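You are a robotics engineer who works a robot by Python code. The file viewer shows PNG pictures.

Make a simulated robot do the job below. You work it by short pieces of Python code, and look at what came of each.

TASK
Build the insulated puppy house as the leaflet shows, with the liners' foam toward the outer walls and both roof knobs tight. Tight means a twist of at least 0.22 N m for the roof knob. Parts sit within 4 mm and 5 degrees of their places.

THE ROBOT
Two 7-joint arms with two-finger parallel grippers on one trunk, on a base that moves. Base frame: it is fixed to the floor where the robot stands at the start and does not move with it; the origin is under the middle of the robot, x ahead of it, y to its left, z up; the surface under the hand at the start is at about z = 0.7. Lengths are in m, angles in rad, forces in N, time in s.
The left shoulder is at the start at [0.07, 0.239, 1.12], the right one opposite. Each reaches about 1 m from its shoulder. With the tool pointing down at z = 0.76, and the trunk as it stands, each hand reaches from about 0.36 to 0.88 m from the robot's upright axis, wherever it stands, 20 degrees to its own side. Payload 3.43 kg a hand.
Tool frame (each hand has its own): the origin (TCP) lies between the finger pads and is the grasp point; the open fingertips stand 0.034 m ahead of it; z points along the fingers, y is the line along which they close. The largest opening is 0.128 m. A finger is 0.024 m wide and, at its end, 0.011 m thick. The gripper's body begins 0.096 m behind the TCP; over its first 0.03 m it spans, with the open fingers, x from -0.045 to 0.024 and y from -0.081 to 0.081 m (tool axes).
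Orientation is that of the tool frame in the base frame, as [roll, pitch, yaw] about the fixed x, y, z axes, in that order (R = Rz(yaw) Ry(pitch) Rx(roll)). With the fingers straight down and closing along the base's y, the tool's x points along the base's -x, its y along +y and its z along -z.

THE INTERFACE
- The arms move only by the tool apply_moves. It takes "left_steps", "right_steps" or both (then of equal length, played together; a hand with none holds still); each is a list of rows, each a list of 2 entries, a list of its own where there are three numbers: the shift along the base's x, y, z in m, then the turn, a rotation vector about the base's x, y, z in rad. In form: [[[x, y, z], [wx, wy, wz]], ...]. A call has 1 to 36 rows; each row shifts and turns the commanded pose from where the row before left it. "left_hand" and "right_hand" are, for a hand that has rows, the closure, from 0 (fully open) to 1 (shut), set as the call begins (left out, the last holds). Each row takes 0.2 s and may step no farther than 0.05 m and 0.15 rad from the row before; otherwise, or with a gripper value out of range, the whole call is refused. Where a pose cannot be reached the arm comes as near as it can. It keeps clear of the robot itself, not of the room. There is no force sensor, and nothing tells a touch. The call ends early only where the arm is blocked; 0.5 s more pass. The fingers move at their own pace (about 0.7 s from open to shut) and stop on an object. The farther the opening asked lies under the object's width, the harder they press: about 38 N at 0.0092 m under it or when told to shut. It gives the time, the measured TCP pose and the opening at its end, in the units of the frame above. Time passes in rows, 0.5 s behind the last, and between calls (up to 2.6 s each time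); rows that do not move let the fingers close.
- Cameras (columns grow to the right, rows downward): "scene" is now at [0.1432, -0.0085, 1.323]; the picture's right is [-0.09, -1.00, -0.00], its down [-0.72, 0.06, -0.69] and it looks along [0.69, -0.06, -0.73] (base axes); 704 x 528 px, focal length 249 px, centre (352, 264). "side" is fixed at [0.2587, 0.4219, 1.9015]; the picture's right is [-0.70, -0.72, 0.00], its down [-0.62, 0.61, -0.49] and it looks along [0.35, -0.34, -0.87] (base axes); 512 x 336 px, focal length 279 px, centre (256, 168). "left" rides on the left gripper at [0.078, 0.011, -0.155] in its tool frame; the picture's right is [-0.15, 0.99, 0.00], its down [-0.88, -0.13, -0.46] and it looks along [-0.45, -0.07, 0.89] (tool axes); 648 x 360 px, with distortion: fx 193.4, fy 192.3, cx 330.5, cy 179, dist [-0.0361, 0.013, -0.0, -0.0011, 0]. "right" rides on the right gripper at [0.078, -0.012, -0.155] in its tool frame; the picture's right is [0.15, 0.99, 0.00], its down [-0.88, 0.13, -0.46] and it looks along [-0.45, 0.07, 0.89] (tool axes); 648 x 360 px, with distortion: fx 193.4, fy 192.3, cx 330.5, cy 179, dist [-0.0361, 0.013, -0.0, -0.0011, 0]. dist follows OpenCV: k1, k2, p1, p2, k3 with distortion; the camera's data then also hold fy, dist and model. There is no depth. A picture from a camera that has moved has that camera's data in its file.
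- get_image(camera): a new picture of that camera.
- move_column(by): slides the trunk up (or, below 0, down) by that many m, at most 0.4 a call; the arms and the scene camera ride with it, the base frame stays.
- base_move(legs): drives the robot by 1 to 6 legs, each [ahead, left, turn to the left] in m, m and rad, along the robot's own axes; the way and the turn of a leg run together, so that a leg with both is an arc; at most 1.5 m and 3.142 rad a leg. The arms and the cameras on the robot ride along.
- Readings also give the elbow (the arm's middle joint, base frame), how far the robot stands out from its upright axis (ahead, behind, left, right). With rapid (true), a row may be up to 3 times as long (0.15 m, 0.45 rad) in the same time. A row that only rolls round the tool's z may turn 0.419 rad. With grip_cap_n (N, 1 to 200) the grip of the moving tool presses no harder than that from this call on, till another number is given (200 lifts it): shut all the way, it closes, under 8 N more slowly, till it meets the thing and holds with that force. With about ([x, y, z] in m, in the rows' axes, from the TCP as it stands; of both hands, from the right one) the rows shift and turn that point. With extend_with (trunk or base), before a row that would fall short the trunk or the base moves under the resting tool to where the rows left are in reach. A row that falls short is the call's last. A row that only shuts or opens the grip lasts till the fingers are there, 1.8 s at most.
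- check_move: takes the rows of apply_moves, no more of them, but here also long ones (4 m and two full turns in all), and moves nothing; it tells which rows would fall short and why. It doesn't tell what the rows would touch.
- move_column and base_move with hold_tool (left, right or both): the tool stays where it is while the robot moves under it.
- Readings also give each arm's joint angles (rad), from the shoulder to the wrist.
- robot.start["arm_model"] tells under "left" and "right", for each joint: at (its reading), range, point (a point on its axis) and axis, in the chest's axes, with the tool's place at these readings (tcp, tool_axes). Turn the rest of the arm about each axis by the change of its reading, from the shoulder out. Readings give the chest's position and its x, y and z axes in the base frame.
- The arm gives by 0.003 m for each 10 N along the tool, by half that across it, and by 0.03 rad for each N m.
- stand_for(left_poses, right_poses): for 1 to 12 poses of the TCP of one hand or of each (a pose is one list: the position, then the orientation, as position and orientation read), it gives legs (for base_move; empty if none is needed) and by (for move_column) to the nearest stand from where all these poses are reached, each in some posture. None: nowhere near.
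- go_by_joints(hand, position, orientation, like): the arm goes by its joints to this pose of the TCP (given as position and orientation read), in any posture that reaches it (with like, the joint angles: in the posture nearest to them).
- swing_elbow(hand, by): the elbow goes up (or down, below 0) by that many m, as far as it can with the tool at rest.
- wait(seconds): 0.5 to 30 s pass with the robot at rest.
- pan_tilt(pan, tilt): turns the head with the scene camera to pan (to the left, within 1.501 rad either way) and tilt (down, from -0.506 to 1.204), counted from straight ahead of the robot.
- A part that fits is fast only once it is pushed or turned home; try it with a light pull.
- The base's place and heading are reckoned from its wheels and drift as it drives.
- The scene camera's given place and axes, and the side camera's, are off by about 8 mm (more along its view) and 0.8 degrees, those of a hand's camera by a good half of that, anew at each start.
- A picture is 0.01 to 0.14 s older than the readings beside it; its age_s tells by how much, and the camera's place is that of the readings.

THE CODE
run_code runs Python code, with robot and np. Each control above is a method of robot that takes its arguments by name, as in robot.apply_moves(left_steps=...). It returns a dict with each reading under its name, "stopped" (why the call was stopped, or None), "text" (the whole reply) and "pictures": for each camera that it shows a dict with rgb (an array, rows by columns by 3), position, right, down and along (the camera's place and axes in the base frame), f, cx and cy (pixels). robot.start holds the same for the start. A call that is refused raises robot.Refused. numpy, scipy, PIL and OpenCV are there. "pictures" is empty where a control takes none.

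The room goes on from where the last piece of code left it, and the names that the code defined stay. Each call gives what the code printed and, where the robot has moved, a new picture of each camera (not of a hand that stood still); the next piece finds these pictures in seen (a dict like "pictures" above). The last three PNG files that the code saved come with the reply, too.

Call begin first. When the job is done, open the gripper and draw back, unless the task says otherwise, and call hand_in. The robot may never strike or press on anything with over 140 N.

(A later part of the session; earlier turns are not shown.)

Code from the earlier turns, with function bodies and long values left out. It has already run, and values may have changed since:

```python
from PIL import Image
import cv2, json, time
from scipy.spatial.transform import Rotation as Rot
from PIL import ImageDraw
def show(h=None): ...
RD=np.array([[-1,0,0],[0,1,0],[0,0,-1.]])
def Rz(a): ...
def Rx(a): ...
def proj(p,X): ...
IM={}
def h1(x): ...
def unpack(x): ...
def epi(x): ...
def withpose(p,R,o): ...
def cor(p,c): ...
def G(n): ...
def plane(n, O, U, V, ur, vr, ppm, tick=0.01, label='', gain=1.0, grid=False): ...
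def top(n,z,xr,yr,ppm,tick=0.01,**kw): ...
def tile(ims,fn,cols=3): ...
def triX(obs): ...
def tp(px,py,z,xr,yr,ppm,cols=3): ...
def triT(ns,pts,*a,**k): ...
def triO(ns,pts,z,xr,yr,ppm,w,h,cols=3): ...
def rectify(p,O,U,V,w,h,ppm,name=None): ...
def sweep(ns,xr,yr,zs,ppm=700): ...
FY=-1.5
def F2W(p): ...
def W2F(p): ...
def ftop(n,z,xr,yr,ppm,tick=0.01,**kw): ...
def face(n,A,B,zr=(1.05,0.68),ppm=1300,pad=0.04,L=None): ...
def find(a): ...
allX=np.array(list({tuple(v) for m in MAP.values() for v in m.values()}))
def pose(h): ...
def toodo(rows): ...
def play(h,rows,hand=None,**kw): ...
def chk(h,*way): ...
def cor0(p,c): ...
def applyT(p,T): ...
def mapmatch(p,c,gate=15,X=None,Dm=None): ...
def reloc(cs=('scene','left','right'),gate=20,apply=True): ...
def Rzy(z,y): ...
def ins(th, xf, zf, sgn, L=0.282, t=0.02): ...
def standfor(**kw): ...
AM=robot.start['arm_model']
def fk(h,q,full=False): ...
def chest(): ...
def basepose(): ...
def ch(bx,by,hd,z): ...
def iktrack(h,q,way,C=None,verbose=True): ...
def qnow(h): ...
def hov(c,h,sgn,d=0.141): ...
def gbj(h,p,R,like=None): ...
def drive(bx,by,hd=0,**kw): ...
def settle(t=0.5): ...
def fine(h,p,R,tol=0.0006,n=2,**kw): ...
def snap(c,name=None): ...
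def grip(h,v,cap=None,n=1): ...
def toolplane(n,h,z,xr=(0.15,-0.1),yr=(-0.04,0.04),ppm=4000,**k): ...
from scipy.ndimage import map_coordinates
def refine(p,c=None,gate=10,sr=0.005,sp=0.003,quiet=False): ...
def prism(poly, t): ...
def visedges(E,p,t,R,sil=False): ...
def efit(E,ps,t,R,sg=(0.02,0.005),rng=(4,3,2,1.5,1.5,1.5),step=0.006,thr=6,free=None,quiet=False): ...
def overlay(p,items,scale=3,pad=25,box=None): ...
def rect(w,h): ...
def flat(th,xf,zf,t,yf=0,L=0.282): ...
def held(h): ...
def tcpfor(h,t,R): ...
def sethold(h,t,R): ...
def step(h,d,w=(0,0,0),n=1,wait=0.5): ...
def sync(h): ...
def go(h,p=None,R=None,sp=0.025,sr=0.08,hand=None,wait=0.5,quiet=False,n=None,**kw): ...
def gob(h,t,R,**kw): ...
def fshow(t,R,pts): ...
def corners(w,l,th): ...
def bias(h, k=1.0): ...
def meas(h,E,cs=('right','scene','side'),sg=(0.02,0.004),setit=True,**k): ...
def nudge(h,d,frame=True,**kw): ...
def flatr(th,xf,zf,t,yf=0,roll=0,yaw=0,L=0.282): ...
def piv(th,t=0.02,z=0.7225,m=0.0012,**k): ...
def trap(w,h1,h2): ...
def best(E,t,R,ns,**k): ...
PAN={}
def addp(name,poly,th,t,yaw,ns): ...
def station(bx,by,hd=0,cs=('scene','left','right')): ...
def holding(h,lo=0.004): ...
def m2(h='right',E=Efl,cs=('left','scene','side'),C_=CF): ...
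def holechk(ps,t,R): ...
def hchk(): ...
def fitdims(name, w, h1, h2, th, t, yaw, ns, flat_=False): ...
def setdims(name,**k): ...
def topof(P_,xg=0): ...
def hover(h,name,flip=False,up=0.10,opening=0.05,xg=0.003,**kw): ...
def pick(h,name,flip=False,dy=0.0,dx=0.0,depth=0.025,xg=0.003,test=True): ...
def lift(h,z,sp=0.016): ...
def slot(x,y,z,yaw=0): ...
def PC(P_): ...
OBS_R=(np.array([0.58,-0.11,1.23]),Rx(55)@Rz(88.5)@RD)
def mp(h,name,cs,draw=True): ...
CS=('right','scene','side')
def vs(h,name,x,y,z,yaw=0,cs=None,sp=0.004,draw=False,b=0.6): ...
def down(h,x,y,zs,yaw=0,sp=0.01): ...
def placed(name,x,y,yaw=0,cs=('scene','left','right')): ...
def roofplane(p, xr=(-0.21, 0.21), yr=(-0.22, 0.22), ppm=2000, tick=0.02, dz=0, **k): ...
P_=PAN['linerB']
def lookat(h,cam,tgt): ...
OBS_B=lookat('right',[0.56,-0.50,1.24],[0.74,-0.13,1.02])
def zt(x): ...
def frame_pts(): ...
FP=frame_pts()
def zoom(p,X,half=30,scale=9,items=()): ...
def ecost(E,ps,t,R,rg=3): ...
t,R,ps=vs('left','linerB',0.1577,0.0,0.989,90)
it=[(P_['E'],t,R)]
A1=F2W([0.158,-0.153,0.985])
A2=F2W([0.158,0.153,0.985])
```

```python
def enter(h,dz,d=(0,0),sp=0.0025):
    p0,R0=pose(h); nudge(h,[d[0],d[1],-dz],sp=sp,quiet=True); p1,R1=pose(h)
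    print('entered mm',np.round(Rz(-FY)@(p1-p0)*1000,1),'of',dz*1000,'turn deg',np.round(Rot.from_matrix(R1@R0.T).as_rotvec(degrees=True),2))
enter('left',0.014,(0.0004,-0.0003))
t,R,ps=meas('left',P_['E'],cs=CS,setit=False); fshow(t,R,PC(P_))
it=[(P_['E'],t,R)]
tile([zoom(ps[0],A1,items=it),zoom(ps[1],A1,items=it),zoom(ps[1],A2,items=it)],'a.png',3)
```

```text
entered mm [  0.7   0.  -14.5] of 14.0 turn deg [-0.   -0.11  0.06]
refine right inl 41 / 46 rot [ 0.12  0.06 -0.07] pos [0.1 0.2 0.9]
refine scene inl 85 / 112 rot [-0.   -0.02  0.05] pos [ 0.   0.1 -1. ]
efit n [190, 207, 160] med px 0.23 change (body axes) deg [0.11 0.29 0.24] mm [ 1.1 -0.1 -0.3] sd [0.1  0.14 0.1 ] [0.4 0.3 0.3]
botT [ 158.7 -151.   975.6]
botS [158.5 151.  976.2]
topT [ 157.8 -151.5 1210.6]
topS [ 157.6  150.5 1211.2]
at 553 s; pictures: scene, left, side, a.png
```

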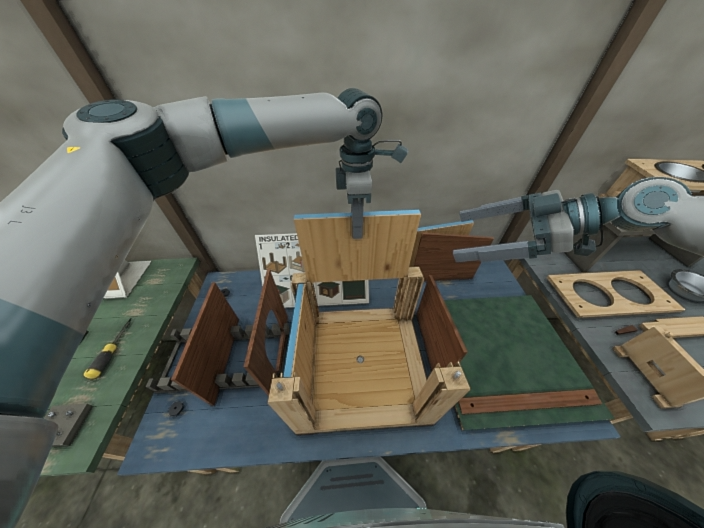

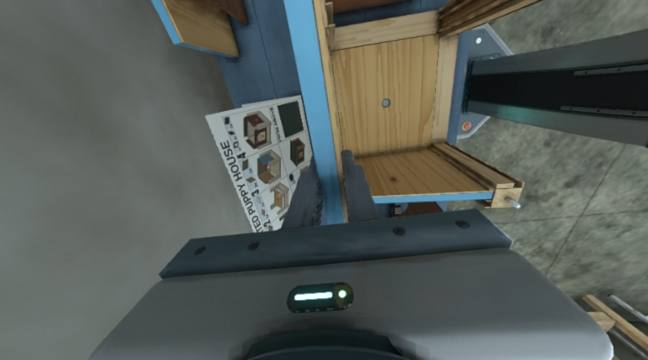

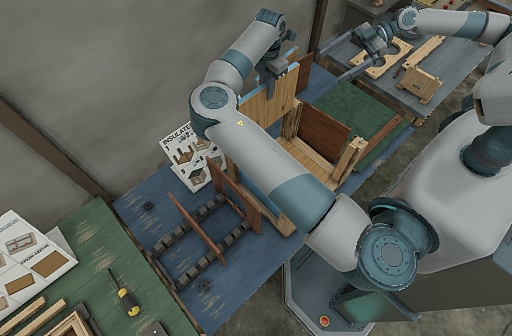

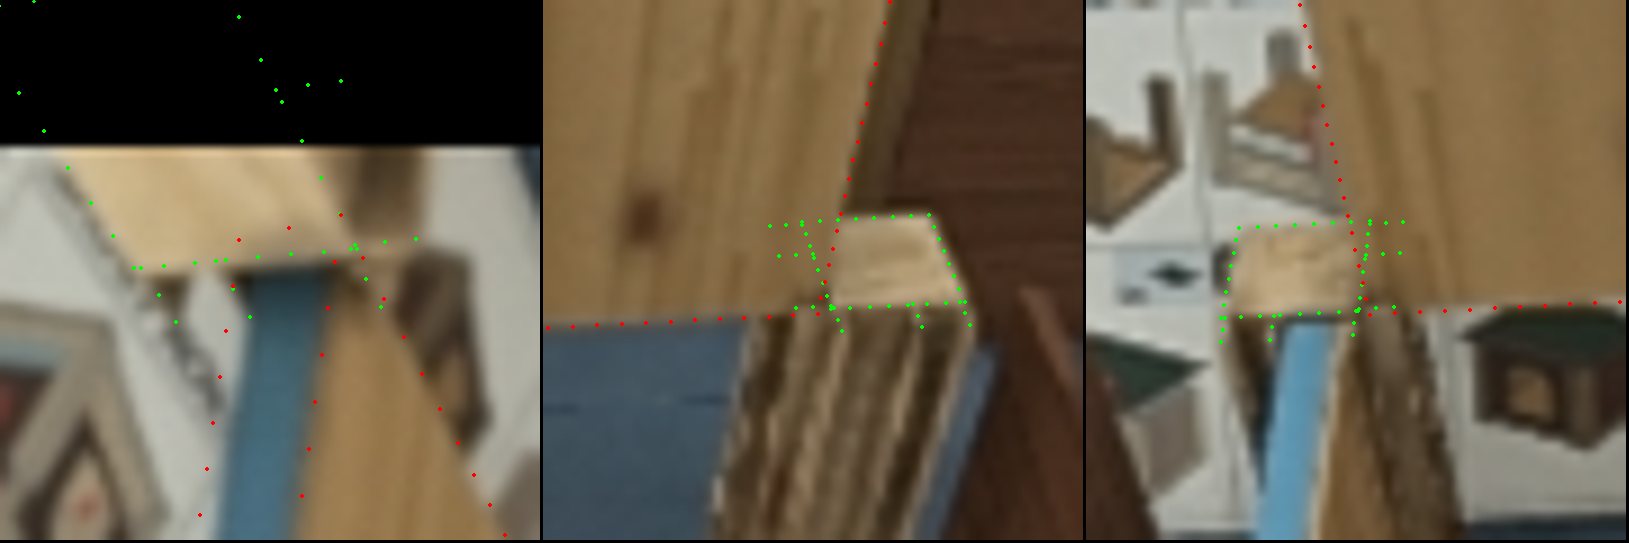

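```python
def slide(h,zfinal=0.7465,steps=(0.012,0.05,0.06,0.06,0.06,0.06)):
    for s in steps:
        z=held(h)[0][2]
        s=min(s,z-zfinal-0.008)
        if s<0.002: break
        e=nudge(h,[0,0,-s],sp=0.003 if s<0.015 else 0.01); holding(h)
        if e[2]>0.006 or np.linalg.norm(e[:2])>0.0055: raise RuntimeError('resistance')
    s=held(h)[0][2]-zfinal
    nudge(h,[0,0,-s],sp=0.0025); print('bottom z',held(h)[0][2])
slide('left')
grip('left',1-0.036/0.128,n=2)
nudge('left',[0,0,0.14],sp=0.015)
ps=placed('linerB',0.1577,0,90)
tile([roofplane(ps[1],xr=(0.12,0.20),ppm=4000,tick=0.01),roofplane(ps[0],xr=(0.12,0.20),ppm=4000,tick=0.01)],'b.png',1)
```

```text
left at [ 0.7399 -0.112   1.1753] err mm [-0.1 -2.2  1.5] deg [0.23 0.17 0.09] w 0.0199 q [1.712, 0.108, -1.665, 1.367, 1.73, -1.522, 2.798] elb [0.6076, 0.1974, 1.4264]
left at [ 0.7408 -0.1101  1.1238] err mm [ 0.8 -0.3 -0. ] deg [0.23 0.06 0.09] w 0.0199 q [1.641, 0.112, -1.695, 1.381, 1.665, -1.468, 2.81] elb [0.613, 0.1981, 1.3931]
left at [ 0.7409 -0.1106  1.0625] err mm [ 0.9 -0.8 -1.3] deg [ 0.23 -0.05  0.09] w 0.0199 q [1.545, 0.103, -1.733, 1.365, 1.58, -1.401, 2.813] elb [0.6108, 0.1931, 1.3612]
left at [ 0.74   -0.1111  1.0036] err mm [-0.  -1.3 -0.2] deg [ 0.34 -0.   -0.08] w 0.0199 q [1.456, 0.087, -1.761, 1.314, 1.511, -1.347, 2.793] elb [0.6081, 0.1872, 1.3158]
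left at [ 0.7387 -0.111   0.9668] err mm [-1.3 -1.2  1. ] deg [ 0.23  0.   -0.03] w 0.0199 q [1.407, 0.072, -1.792, 1.271, 1.48, -1.3, 2.78] elb [0.6035, 0.1792, 1.2977]
left at [ 0.7408 -0.1116  0.9569] err mm [ 0.8 -1.8  0.3] deg [ 0.17 -0.11 -0.03] w 0.0199 q [1.393, 0.07, -1.796, 1.26, 1.47, -1.29, 2.775] elb [0.604, 0.1799, 1.2894]
bottom z 0.7458107637685241
left width 0.0356 [ 0.7396 -0.1111  0.9554]
left at [ 0.7381 -0.11    1.0977] err mm [-1.9 -0.3  1.1] deg [ 0.3   0.46 -0.03] w 0.0356 q [1.593, 0.11, -1.707, 1.377, 1.628, -1.447, 2.812] elb [0.6131, 0.1977, 1.3773]
at 569 s; pictures: scene, left, side, a.png, b.png
```

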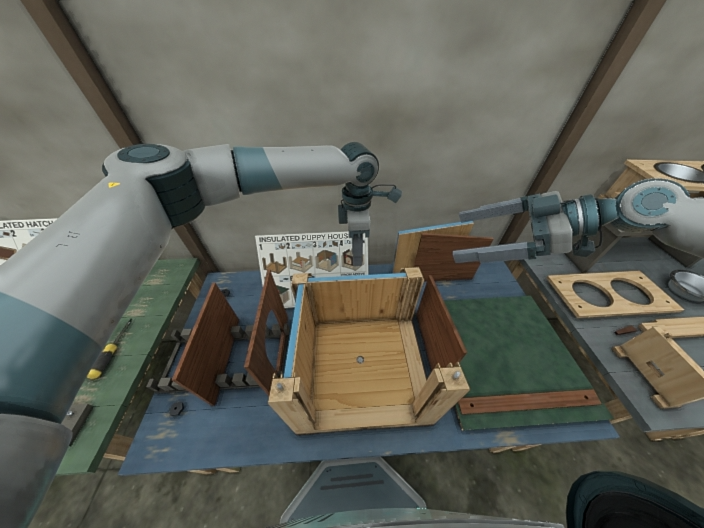

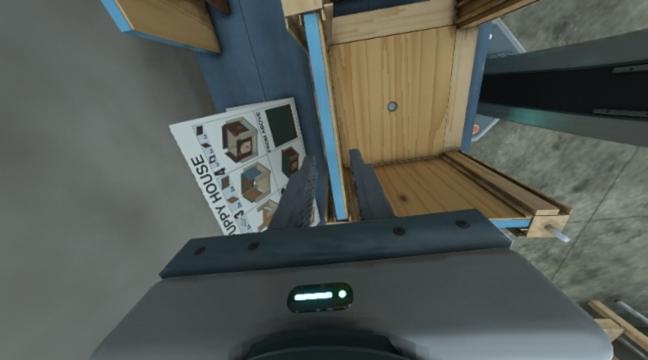

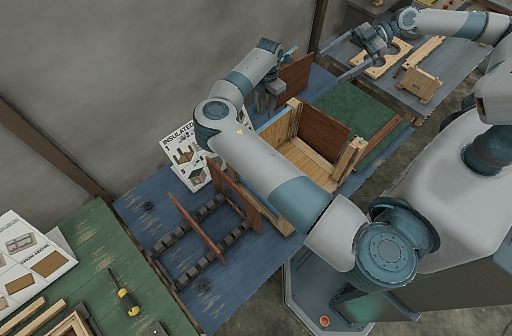

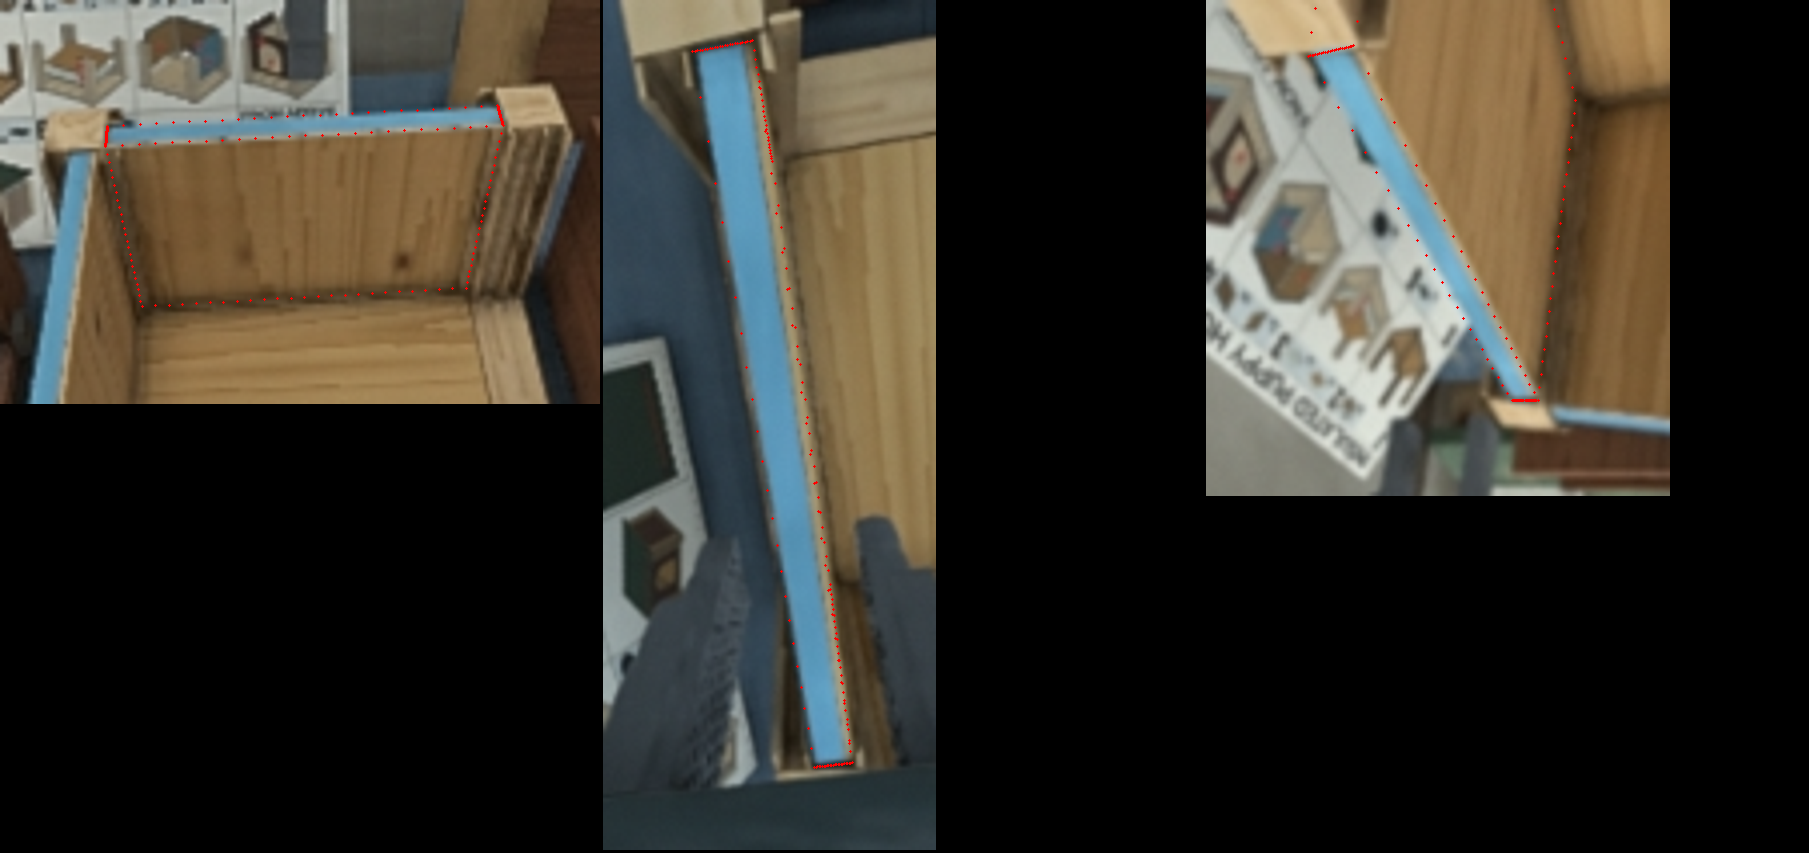

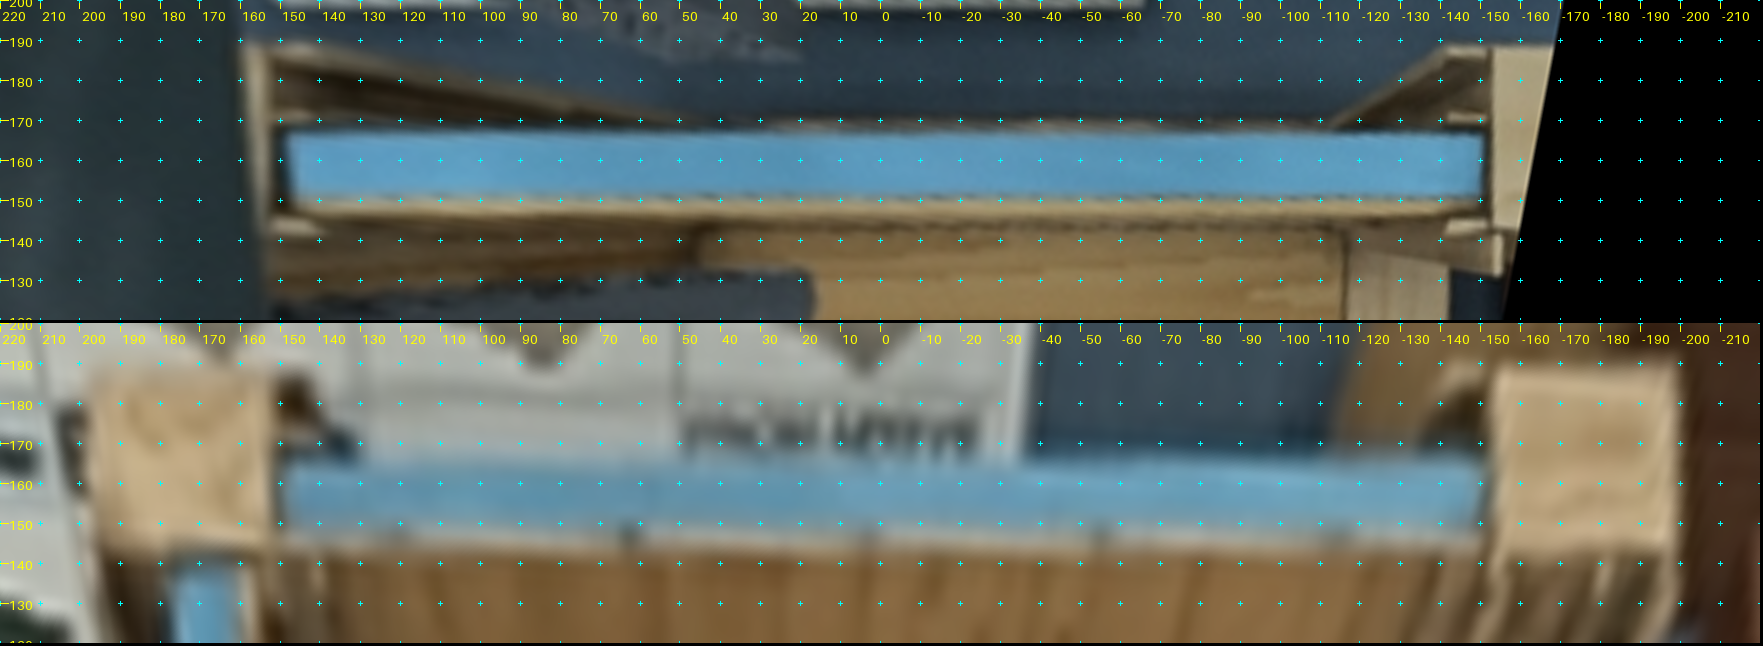

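```python
b=allX[(allX[:,0]>1.04)]; print(np.round(b[np.argsort(b[:,0])],3)[:60])
IM['scB']=ps[0]
def sweepx(ns,yr,zr,xs,ppm=300):
    out=[]
    for x_ in xs:
        A=[]
        for n in ns:
            a=rectify(G(n),[x_,max(yr),max(zr)],[0,-1,0],[0,0,-1],abs(yr[1]-yr[0]),abs(zr[1]-zr[0]),ppm).astype(np.float32).mean(2)
            a=cv2.GaussianBlur(a,(0,0),3)-cv2.GaussianBlur(a,(0,0),15); A.append((a-a.mean()).ravel()/a.std())
        A=np.array(A);Cc=A@A.T/A.shape[1]; out.append((Cc.sum()-len(ns))/len(ns)/(len(ns)-1))
    return np.round(np.c_[xs,out],3)
print(sweepx(['scene1','scB','side1','scf4'],(-0.45,-0.05),(1.1,1.3),np.arange(1.04,1.40,0.03)).T)
P_=PAN['linerR']
Rflip=P_['R']
for b in [(0.17,-0.28,20,1.37),(0.18,-0.25,0,1.37)]:
    print(b)
    iktrack('right',qnow('right'),[([0.7,-0.5,1.25],Rz(88)@RD),(topof(P_)+[0,0,0.1],Rflip),(topof(P_)+[0,0,-0.025],Rflip),(topof(P_)+[0,0,0.36],Rflip),([0.75,-0.42,1.32],Rz(45)@RD),([0.58,-0.275,1.32],RD),([0.58,-0.275,0.98],RD)],ch(*b))
```

```text
[[1.063 0.673 0.801]
 [1.064 0.687 0.804]
 [1.071 0.563 0.805]
 [1.114 0.461 0.854]]
[[1.04  1.07  1.1   1.13  1.16  1.19  1.22  1.25  1.28  1.31  1.34  1.37 ]
 [0.334 0.329 0.325 0.284 0.251 0.2   0.142 0.134 0.146 0.152 0.164 0.185]]
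(0.17, -0.28, 20, 1.37)
right [ 0.7  -0.5   1.25] err 0.000 q [ 1.41  1.26 -1.01  2.25  1.8  -1.92 -0.17] elbow [ 0.6  -0.8   1.36] wrist [ 0.7  -0.5   1.49]
right [ 0.983 -0.438  1.056] err 0.000 q [ 1.25  0.78 -1.2   1.2   1.31 -1.62 -0.83] elbow [ 0.71 -0.64  1.28] wrist [ 0.98 -0.44  1.29]
right [ 0.983 -0.438  0.931] err 0.000 q [ 1.1   0.71 -1.23  1.05  1.26 -1.42 -0.9 ] elbow [ 0.7  -0.61  1.23] wrist [ 0.98 -0.44  1.17]
right [ 0.983 -0.438  1.316] err 0.000 q [ 1.69  0.73 -1.24  1.09  1.46 -1.97 -0.85] elbow [ 0.72 -0.61  1.42] wrist [ 0.98 -0.44  1.55]
right [ 0.75 -0.42  1.32] err 0.000 q [ 1.68  1.   -1.18  2.    1.85 -1.98  0.64] elbow [ 0.67 -0.72  1.41] wrist [ 0.75 -0.42  1.56]
right [ 0.58  -0.275  1.32 ] err 0.000 q [ 1.87  0.63 -1.3   2.3   2.06 -1.73  2.1 ] elbow [ 0.72 -0.58  1.49] wrist [ 0.58 -0.27  1.56]
right [ 0.58  -0.275  0.98 ] err 0.000 q [ 1.26  0.64 -1.74  2.35  1.14 -1.5   2.09] elbow [ 0.72 -0.58  1.25] wrist [ 0.58 -0.27  1.22]
(0.18, -0.25, 0, 1.37)
right [ 0.7  -0.5   1.25] err 0.000 q [ 1.55  0.84 -1.21  2.04  1.72 -1.88 -0.32] elbow [ 0.56 -0.79  1.38] wrist [ 0.7  -0.5   1.49]
right [ 0.983 -0.438  1.056] err 0.000 q [ 1.4   0.25 -1.38  0.75  1.35 -1.55 -1.07] elbow [ 0.67 -0.57  1.31] wrist [ 0.98 -0.44  1.29]
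right [ 0.983 -0.438  0.931] err 0.000 q [ 1.26  0.13 -1.4   0.45  1.32 -1.35 -1.23] elbow [ 0.66 -0.51  1.25] wrist [ 0.98 -0.44  1.17]
right [ 0.983 -0.438  1.316] err 0.000 q [ 1.75  0.17 -1.33  0.55  1.43 -1.86 -1.17] elbow [ 0.67 -0.53  1.46] wrist [ 0.98 -0.44  1.55]
right [ 0.75 -0.42  1.32] err 0.000 q [ 1.64  0.58 -1.16  1.78  1.74 -2.    0.47] elbow [ 0.62 -0.7   1.41] wrist [ 0.75 -0.42  1.56]
right [ 0.58  -0.275  1.32 ] err 0.000 q [ 1.78  0.32 -1.24  2.13  1.97 -1.79  1.9 ] elbow [ 0.66 -0.59  1.47] wrist [ 0.58 -0.27  1.56]
right [ 0.58  -0.275  0.98 ] err 0.000 q [ 1.25  0.35 -1.7   2.17  1.19 -1.55  1.84] elbow [ 0.64 -0.61  1.24] wrist [ 0.58 -0.27  1.22]
at 569 s; pictures: none, as the robot has not moved
```

```python
print(sweepx(['rf1','rf2','rf4','rf5'],(-0.58,-0.38),(0.85,1.10),np.arange(1.03,1.25,0.015),ppm=500).T)
print(sweepx(['r4','r5','l2','l3'],(-0.30,-0.19),(0.85,1.0),np.arange(1.03,1.25,0.015),ppm=500).T)
tile([plane(n,[1.10,0,0],[0,1,0],[0,0,1],(0.9,-1.1),(1.3,0.6),900,0.1,gain=1.5) for n in('sc0','scf4')],'a.png',1)
tile([plane(n,[1.10,0,0],[0,1,0],[0,0,1],(0.9,-1.1),(1.3,0.6),900,0.1,gain=1.5) for n in('side1','l8')],'b.png',1)
```

```text
[[1.03  1.045 1.06  1.075 1.09  1.105 1.12  1.135 1.15  1.165 1.18  1.195 1.21  1.225 1.24 ]
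 [0.389 0.274 0.307 0.293 0.272 0.223 0.201 0.199 0.152 0.084 0.055 0.107 0.142 0.118 0.08 ]]
[[ 1.03   1.045  1.06   1.075  1.09   1.105  1.12   1.135  1.15   1.165  1.18   1.195  1.21   1.225  1.24 ]
 [ 0.09   0.013  0.061  0.125  0.076  0.1    0.124  0.186  0.223  0.119  0.089  0.078  0.051 -0.083 -0.094]]
at 569 s; pictures: a.png, b.png
```

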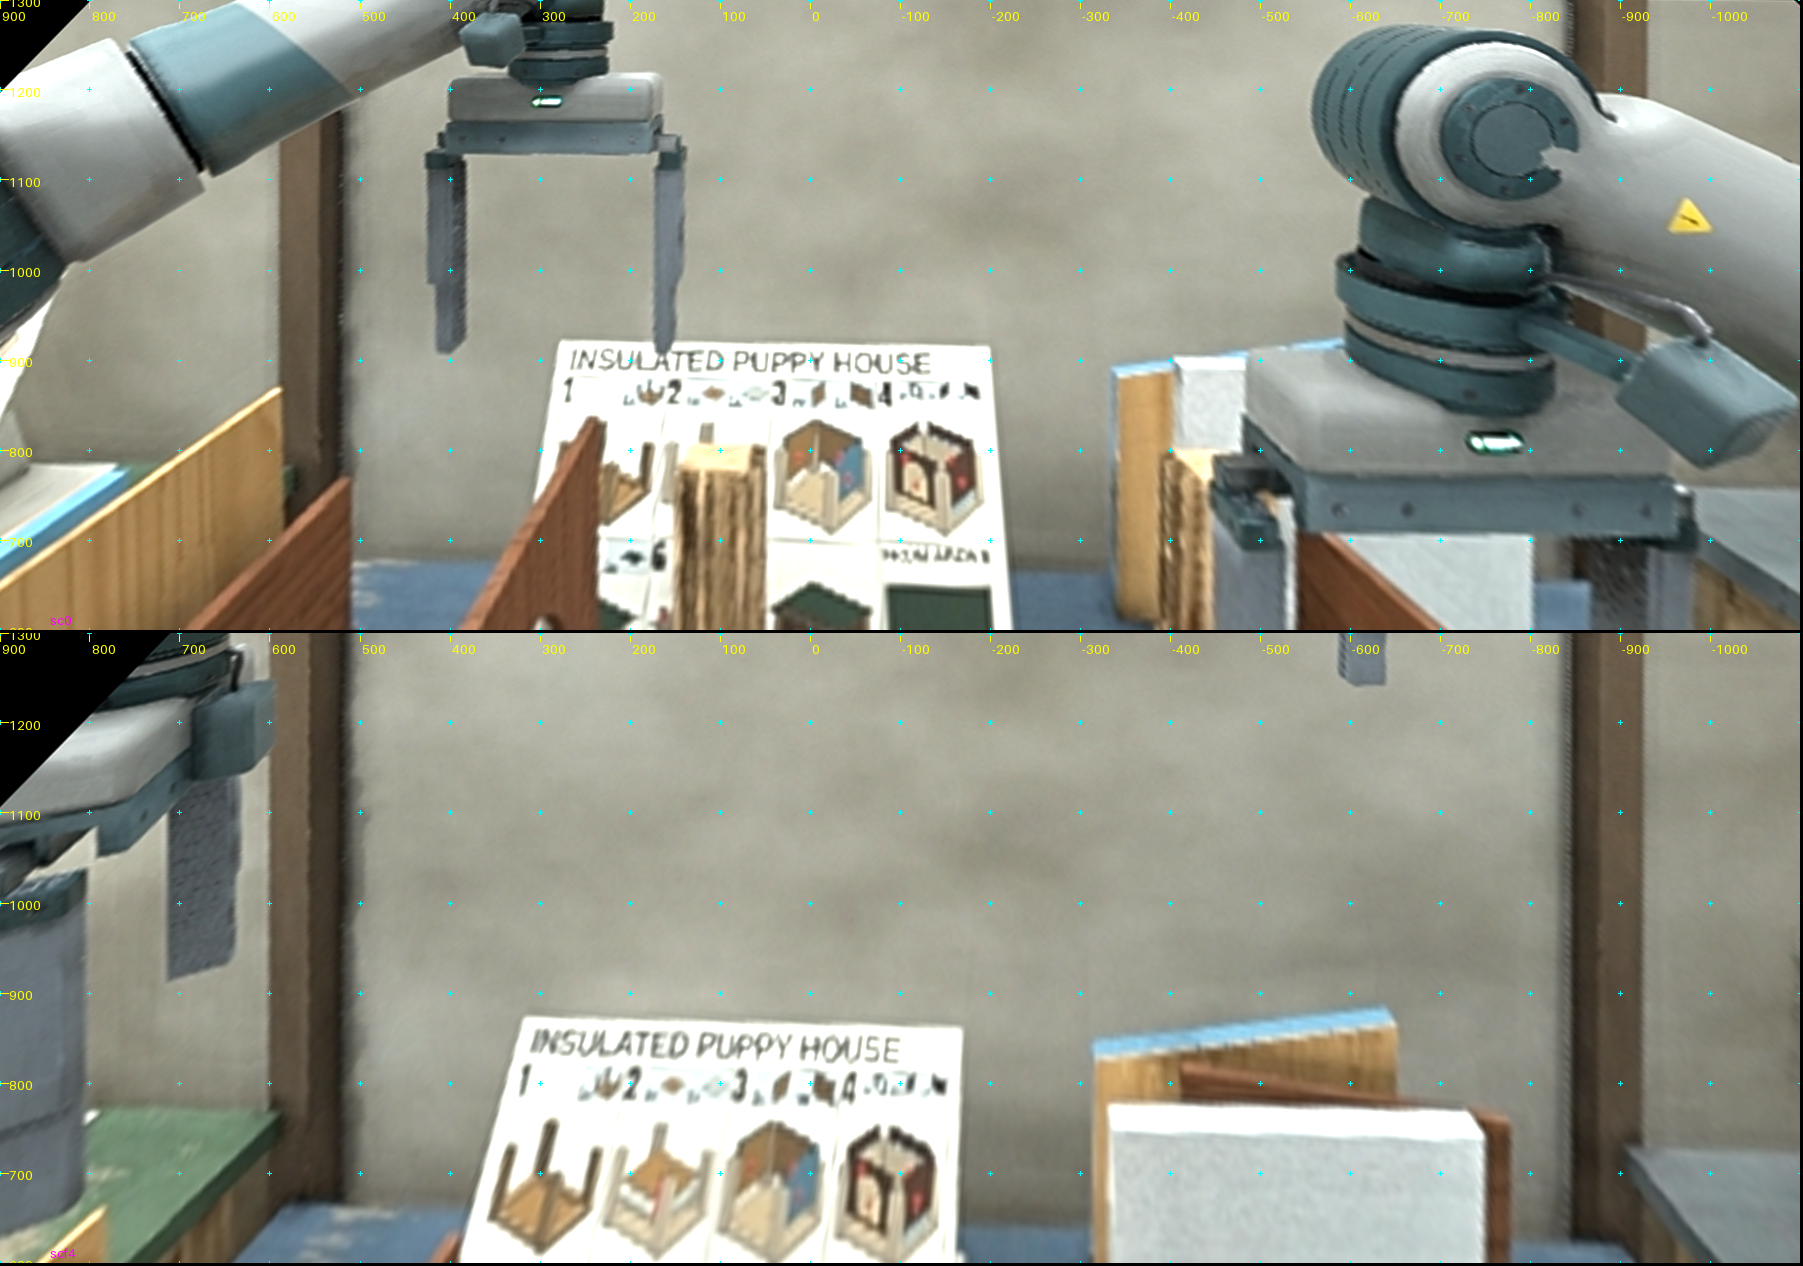

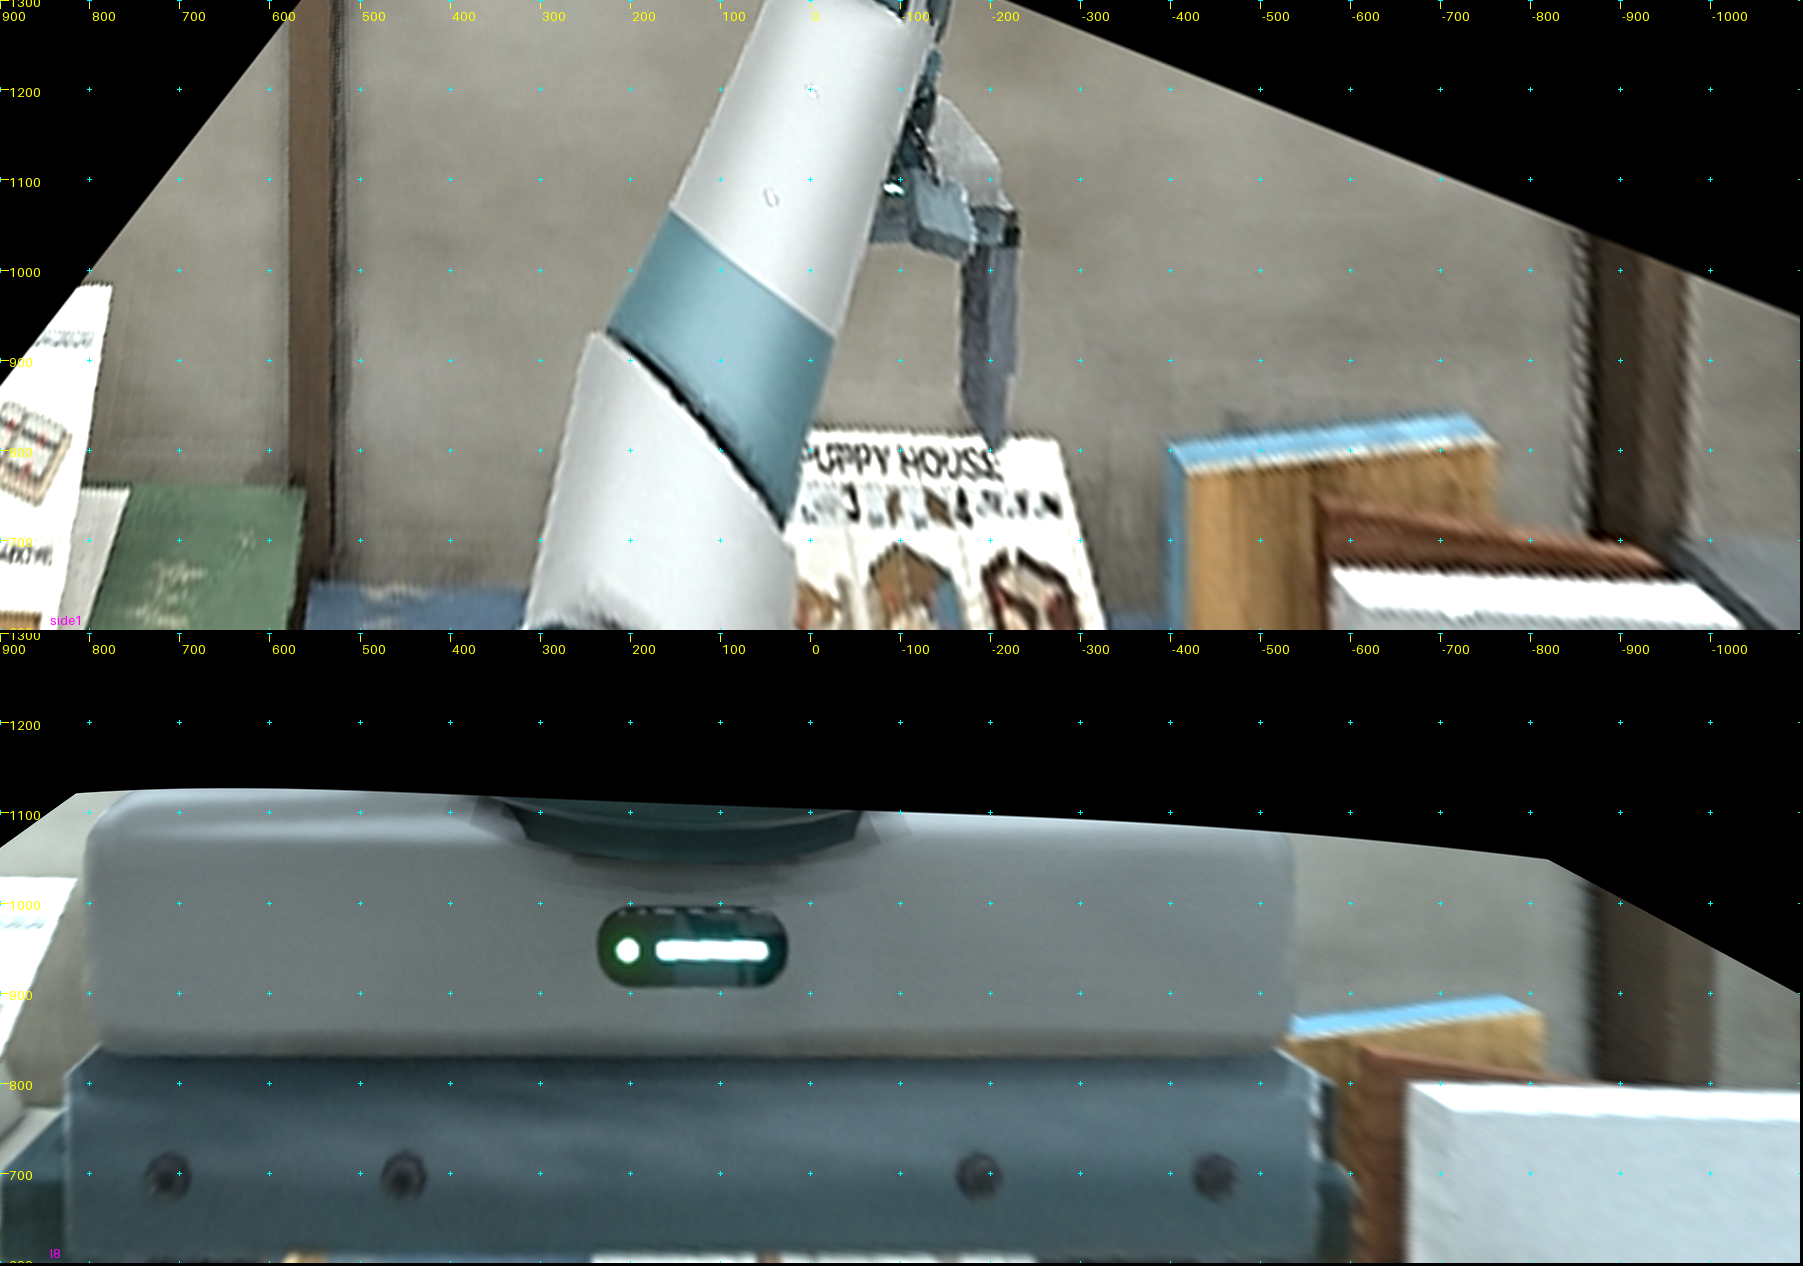

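```python
import inspect
names=[k for k,v in globals().items() if callable(v) and getattr(v,'__module__',None)==__name__ or (callable(v) and hasattr(v,'__code__') and v.__code__.co_filename.startswith('<'))]
print(names)
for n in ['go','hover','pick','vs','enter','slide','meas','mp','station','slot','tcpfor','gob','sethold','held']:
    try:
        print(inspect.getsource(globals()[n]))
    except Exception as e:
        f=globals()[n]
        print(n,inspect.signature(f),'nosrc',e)
```

```text
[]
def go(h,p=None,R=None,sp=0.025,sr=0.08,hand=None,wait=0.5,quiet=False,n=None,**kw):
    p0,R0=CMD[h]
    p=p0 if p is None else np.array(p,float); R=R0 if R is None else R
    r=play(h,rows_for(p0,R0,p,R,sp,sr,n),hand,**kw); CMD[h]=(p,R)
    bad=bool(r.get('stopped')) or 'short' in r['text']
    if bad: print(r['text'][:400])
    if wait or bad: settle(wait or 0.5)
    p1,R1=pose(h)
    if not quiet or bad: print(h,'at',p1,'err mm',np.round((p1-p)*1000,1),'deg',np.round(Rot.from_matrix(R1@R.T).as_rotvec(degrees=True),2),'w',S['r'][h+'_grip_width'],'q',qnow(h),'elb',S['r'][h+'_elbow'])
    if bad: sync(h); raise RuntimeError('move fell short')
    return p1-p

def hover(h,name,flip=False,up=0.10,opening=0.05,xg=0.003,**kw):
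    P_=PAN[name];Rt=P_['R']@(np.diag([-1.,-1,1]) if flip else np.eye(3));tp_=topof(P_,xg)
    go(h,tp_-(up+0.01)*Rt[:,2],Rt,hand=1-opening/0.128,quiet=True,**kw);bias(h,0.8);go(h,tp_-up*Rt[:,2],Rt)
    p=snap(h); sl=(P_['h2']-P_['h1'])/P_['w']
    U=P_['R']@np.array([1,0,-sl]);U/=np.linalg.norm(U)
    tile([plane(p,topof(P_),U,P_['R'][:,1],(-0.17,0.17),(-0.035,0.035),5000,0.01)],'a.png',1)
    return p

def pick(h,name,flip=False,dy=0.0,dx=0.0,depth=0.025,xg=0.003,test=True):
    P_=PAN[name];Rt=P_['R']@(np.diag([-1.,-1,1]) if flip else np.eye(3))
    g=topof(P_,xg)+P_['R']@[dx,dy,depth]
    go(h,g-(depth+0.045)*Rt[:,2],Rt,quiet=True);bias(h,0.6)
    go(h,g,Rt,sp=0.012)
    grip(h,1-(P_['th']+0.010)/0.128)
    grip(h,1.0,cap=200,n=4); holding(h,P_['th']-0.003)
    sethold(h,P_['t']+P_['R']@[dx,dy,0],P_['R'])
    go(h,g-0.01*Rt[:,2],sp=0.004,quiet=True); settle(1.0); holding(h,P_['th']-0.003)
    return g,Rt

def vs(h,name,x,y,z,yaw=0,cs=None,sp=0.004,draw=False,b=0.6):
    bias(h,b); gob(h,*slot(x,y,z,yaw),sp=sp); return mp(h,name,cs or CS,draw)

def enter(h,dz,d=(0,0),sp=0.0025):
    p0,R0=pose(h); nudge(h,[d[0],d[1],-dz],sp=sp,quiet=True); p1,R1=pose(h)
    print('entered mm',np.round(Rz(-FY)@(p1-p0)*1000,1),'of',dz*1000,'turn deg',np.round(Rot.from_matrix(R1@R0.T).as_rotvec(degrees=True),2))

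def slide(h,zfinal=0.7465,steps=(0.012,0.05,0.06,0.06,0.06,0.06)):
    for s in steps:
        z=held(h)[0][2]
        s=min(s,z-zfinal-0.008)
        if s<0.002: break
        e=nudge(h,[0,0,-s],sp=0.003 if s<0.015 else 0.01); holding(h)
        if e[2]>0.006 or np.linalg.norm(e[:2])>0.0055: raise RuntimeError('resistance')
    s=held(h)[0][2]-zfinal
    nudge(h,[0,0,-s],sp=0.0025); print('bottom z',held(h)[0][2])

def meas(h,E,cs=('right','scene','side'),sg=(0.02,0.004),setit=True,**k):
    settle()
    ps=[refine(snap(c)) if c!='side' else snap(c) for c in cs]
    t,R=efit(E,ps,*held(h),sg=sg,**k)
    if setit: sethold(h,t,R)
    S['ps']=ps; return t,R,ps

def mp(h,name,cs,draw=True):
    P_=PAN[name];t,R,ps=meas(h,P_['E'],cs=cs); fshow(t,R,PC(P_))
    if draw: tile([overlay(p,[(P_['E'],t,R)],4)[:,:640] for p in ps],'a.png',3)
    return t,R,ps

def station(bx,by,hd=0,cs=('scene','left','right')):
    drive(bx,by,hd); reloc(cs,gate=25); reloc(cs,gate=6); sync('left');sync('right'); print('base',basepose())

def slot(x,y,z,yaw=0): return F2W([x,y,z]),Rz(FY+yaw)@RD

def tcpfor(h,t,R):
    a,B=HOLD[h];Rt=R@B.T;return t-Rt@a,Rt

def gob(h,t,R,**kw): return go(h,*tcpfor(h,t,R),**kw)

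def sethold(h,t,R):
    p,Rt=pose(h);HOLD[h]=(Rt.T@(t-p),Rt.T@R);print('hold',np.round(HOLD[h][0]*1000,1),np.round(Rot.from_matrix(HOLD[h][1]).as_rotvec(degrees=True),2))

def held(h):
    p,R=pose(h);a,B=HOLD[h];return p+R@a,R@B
at 569 s; pictures: none, as the robot has not moved
```

```python
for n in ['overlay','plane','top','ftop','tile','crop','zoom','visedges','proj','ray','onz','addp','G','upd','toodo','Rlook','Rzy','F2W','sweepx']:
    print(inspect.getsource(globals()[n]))
print(np.round(AM['left']['range'],2).tolist());print(np.round(AM['right']['range'],2).tolist())
print(list(IM.keys())); show()
```

```text
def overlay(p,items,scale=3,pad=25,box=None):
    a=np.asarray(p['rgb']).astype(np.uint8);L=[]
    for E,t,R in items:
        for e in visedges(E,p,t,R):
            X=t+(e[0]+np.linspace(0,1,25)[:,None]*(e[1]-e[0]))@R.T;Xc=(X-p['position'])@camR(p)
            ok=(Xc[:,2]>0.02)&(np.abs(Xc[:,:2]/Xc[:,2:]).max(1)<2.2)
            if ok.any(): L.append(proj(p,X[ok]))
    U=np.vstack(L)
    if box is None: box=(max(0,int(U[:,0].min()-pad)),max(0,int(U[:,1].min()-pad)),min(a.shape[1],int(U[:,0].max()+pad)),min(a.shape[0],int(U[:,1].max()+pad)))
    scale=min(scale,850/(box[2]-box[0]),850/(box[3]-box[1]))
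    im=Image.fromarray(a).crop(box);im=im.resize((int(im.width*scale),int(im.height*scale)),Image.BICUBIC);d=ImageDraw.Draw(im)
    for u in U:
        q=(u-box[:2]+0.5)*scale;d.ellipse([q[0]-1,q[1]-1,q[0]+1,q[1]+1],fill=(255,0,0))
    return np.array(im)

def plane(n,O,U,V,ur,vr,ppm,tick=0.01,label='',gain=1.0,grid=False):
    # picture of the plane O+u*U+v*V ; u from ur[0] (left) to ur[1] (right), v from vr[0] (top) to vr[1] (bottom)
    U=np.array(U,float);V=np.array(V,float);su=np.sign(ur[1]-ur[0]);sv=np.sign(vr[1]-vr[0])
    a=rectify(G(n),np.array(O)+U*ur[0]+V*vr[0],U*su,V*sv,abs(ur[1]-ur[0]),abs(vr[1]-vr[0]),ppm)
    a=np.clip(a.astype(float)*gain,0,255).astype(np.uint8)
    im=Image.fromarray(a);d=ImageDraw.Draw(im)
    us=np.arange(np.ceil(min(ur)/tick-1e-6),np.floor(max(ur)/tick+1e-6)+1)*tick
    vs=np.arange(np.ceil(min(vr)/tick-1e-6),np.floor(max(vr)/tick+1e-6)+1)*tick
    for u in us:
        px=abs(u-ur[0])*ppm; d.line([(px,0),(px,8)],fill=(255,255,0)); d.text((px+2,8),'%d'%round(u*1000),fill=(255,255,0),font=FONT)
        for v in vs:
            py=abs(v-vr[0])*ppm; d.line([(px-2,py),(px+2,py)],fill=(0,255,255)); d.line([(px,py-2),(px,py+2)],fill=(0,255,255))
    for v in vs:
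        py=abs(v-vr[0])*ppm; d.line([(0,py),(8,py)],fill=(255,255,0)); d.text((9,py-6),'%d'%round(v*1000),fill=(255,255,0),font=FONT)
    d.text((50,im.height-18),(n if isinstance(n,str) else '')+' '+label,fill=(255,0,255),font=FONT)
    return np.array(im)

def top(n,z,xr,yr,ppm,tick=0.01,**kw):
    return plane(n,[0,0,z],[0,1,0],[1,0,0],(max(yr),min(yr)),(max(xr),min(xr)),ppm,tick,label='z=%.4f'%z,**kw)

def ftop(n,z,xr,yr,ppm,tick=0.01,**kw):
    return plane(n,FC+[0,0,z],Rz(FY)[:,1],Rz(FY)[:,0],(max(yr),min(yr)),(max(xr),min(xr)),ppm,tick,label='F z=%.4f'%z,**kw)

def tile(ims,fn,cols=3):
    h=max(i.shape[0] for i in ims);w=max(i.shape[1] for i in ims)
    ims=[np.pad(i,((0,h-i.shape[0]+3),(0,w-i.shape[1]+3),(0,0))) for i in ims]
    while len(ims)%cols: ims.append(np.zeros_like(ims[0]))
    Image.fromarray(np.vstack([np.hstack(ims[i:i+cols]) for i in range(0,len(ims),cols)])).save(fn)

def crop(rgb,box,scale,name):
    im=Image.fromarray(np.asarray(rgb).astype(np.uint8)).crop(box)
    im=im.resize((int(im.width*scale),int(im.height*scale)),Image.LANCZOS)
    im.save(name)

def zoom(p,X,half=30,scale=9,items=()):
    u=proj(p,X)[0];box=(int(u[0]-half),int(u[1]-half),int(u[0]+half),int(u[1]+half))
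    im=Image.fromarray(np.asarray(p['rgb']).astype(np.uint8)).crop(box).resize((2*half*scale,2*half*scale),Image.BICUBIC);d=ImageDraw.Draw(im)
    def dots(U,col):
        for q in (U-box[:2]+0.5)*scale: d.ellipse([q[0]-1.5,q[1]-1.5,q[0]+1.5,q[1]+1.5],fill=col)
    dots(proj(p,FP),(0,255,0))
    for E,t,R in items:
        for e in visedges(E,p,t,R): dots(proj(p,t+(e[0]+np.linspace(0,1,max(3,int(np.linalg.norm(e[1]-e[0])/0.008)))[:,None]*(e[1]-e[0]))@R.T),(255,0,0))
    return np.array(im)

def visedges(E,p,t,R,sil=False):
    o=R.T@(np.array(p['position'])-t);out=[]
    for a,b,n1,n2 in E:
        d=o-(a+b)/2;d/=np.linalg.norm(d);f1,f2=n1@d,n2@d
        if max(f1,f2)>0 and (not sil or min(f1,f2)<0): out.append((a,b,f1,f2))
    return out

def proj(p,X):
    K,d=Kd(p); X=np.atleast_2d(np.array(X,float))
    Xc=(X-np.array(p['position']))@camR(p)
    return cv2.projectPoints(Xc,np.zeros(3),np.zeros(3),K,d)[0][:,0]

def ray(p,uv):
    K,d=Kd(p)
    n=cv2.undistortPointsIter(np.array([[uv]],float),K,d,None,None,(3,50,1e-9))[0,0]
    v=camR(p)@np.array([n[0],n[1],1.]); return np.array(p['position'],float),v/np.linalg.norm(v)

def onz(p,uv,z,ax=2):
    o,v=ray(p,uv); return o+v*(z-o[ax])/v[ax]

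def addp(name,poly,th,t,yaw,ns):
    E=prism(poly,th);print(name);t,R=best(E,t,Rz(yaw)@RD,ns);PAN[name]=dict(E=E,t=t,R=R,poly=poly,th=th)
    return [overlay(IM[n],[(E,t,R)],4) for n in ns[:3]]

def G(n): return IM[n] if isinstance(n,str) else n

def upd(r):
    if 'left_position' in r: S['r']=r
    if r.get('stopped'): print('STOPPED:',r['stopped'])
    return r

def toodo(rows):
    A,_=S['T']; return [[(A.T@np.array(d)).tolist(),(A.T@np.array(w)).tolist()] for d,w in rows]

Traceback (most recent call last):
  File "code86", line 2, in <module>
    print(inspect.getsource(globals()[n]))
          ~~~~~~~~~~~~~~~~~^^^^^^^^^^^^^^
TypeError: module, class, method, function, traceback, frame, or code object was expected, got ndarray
at 569 s; pictures: none, as the robot has not moved
```

```python
show()
print(np.round(AM['left']['range'],2).tolist());print(np.round(AM['right']['range'],2).tolist())
print(list(IM.keys()))
print(OBS_R,OBS_B)
sync('left');sync('right')
p,R=pose('left')
go('left',p+[0,0,0.12],hand=0.72)
OBS_L=(np.array([0.58,-0.105,1.23]),Rx(-55)@Rz(-91.5)@RD)
P_=PAN['linerR']
C=ch(0.18,-0.25,0,1.367)
iktrack('left',qnow('left'),[([0.65,0.05,1.25],RD),([0.65,0.0,1.25],Rz(-91.5)@RD),OBS_L],C)
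iktrack('right',qnow('right'),[([0.70,-0.45,1.25],Rz(88.9)@RD),(topof(P_)+[0,0,0.1],P_['R']),(topof(P_)+[0,0,-0.025],P_['R']),(topof(P_)+[0,0,0.27],P_['R']),([0.8,-0.4,1.31],Rz(130)@RD),([0.58,-0.275,1.31],Rz(178.5)@RD)],C)
iktrack('right',qnow('right'),[([0.70,-0.45,1.25],Rz(88.9)@RD),(topof(P_)+[0,0,0.1],P_['R']),(topof(P_)+[0,0,-0.025],P_['R']),(topof(P_)+[0,0,0.27],P_['R']),([0.8,-0.4,1.31],Rz(40)@RD),([0.58,-0.275,1.31],Rz(-1.5)@RD),([0.58,-0.275,0.98],Rz(-1.5)@RD)],C)
print(slot(0,-0.1675,0.7465,0))
```

```text
left [0.7415, -0.1161, 1.0977] [3.127, 0.0, -1.605] w 0.0356 q [1.593, 0.11, -1.707, 1.377, 1.628, -1.447, 2.812] elb [0.6131, 0.1977, 1.3773]
right [0.6298, -0.3492, 1.2306] [3.137, 1.079, -2.038] w 0.1278 q [0.977, 1.449, -1.009, 2.147, 2.162, -0.66, -0.777] elb [0.247, -0.71, 1.342]
t 569.2 base [0.1095, -0.0526, -0.015] chest [0.1143, -0.053, 1.3718]
[[-1.15, 2.97], [-0.4, 2.57], [-2.57, 2.57], [0.03, 2.51], [-2.86, 2.86], [-2.01, 2.01], [-3.0, 3.0]]
[[-1.15, 2.97], [-0.4, 2.57], [-2.57, 2.57], [0.03, 2.51], [-2.86, 2.86], [-2.01, 2.01], [-3.0, 3.0]]
['sc0', 'sd0', 'l0', 'r0', 'scene1', 'right1', 'left1', 'side1', 'l2', 'l3', 'l4', 'l5', 'l6', 'l7', 'l8', 'l9', 'l10', 'l11', 'l12', 'l13', 'l14', 'l15', 'l16', 'l17', 'r2', 'r3', 'r4', 'r5', 'r6', 'r7', 'r8', 'r9', 'r10', 'r11', 'r12', 'r13', 'scene2', 'sc3', 'lrobot', 'rf1', 'rf2', 'rf3', 'rf4', 'scf4', 'rf5', 't0', 's0', 't1', 's1', 't2', 's2', 'd0', 'ro1', 'ro2', 'scB']
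(array([ 0.58, -0.11,  1.23]), array([[-0.0262, -0.9997,  0.    ],
       [-0.5734,  0.015 ,  0.8192],
       [-0.8189,  0.0214, -0.5736]])) (array([ 0.6288, -0.3428,  1.2305]), array([[-0.2063, -0.8992,  0.3858],
       [-0.424 ,  0.4375,  0.793 ],
       [-0.8819,  0.    , -0.4715]]))
left at [ 0.7387 -0.1115  1.2175] err mm [ 0.6 -1.5 -0.2] deg [0. 0. 0.] w 0.0356 q [1.735, 0.108, -1.606, 1.354, 1.744, -1.59, 2.794] elb [0.6046, 0.1978, 1.4469]
left [0.65 0.05 1.25] err 0.000 q [ 1.75  1.03 -1.44  2.18  1.82 -1.75  1.17] elbow [0.49 0.34 1.42] wrist [0.65 0.05 1.49]
left [0.65 0.   1.25] err 0.000 q [ 1.67  0.91 -1.34  2.19  1.81 -1.79 -0.28] elbow [0.54 0.31 1.41] wrist [ 0.65 -0.    1.49]
left [ 0.58  -0.105  1.23 ] err 0.000 q [ 1.2   1.22 -1.15  2.42  1.99 -0.85 -0.57] elbow [0.42 0.38 1.32] wrist [0.58 0.09 1.37]
right [ 0.7  -0.45  1.25] err 0.000 q [ 1.58  0.73 -1.25  2.03  1.74 -1.86 -0.23] elbow [ 0.59 -0.75  1.38] wrist [ 0.7  -0.45  1.49]
right [ 0.983 -0.438  1.056] err 0.000 q [ 1.41  0.26 -1.4   0.75  1.37 -1.54 -1.07] elbow [ 0.67 -0.57  1.31] wrist [ 0.98 -0.44  1.29]
right [ 0.983 -0.438  0.931] err 0.000 q [ 1.27  0.14 -1.42  0.47  1.34 -1.35 -1.22] elbow [ 0.66 -0.52  1.25] wrist [ 0.98 -0.44  1.17]
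right [ 0.983 -0.438  1.226] err 0.000 q [ 1.63  0.24 -1.36  0.73  1.44 -1.76 -1.07] elbow [ 0.67 -0.56  1.4 ] wrist [ 0.98 -0.44  1.46]
right [ 0.8  -0.4   1.31] err 0.000 q [ 1.67  0.5  -1.24  1.6   1.68 -1.95 -1.14] elbow [ 0.64 -0.67  1.42] wrist [ 0.8  -0.4   1.55]
right [ 0.58  -0.275  1.31 ] err 0.000 q [ 1.68  0.28 -1.14  2.14  1.93 -1.89 -1.17] elbow [ 0.67 -0.58  1.43] wrist [ 0.58 -0.28  1.55]
right [ 0.7  -0.45  1.25] err 0.000 q [ 1.58  0.73 -1.25  2.03  1.74 -1.86 -0.23] elbow [ 0.59 -0.75  1.38] wrist [ 0.7  -0.45  1.49]
right [ 0.983 -0.438  1.056] err 0.000 q [ 1.41  0.26 -1.4   0.75  1.37 -1.54 -1.07] elbow [ 0.67 -0.57  1.31] wrist [ 0.98 -0.44  1.29]
right [ 0.983 -0.438  0.931] err 0.000 q [ 1.27  0.14 -1.42  0.47  1.34 -1.35 -1.22] elbow [ 0.66 -0.52  1.25] wrist [ 0.98 -0.44  1.17]
right [ 0.983 -0.438  1.226] err 0.000 q [ 1.63  0.24 -1.36  0.73  1.44 -1.76 -1.07] elbow [ 0.67 -0.56  1.4 ] wrist [ 0.98 -0.44  1.46]
right [ 0.8  -0.4   1.31] err 0.000 q [ 1.66  0.5  -1.22  1.6   1.67 -1.96  0.43] elbow [ 0.64 -0.67  1.42] wrist [ 0.8  -0.4   1.55]
right [ 0.58  -0.275  1.31 ] err 0.000 q [ 1.77  0.32 -1.24  2.14  1.95 -1.79  1.93] elbow [ 0.66 -0.59  1.46] wrist [ 0.58 -0.27  1.55]
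right [ 0.58  -0.275  0.98 ] err 0.000 q [ 1.25  0.35 -1.7   2.18  1.19 -1.55  1.87] elbow [ 0.64 -0.61  1.23] wrist [ 0.58 -0.27  1.22]
(array([ 0.5782, -0.2752,  0.7465]), array([[-0.9997,  0.0262,  0.    ],
       [ 0.0262,  0.9997,  0.    ],
       [ 0.    ,  0.    , -1.    ]]))
at 571 s; pictures: scene, left, side
```

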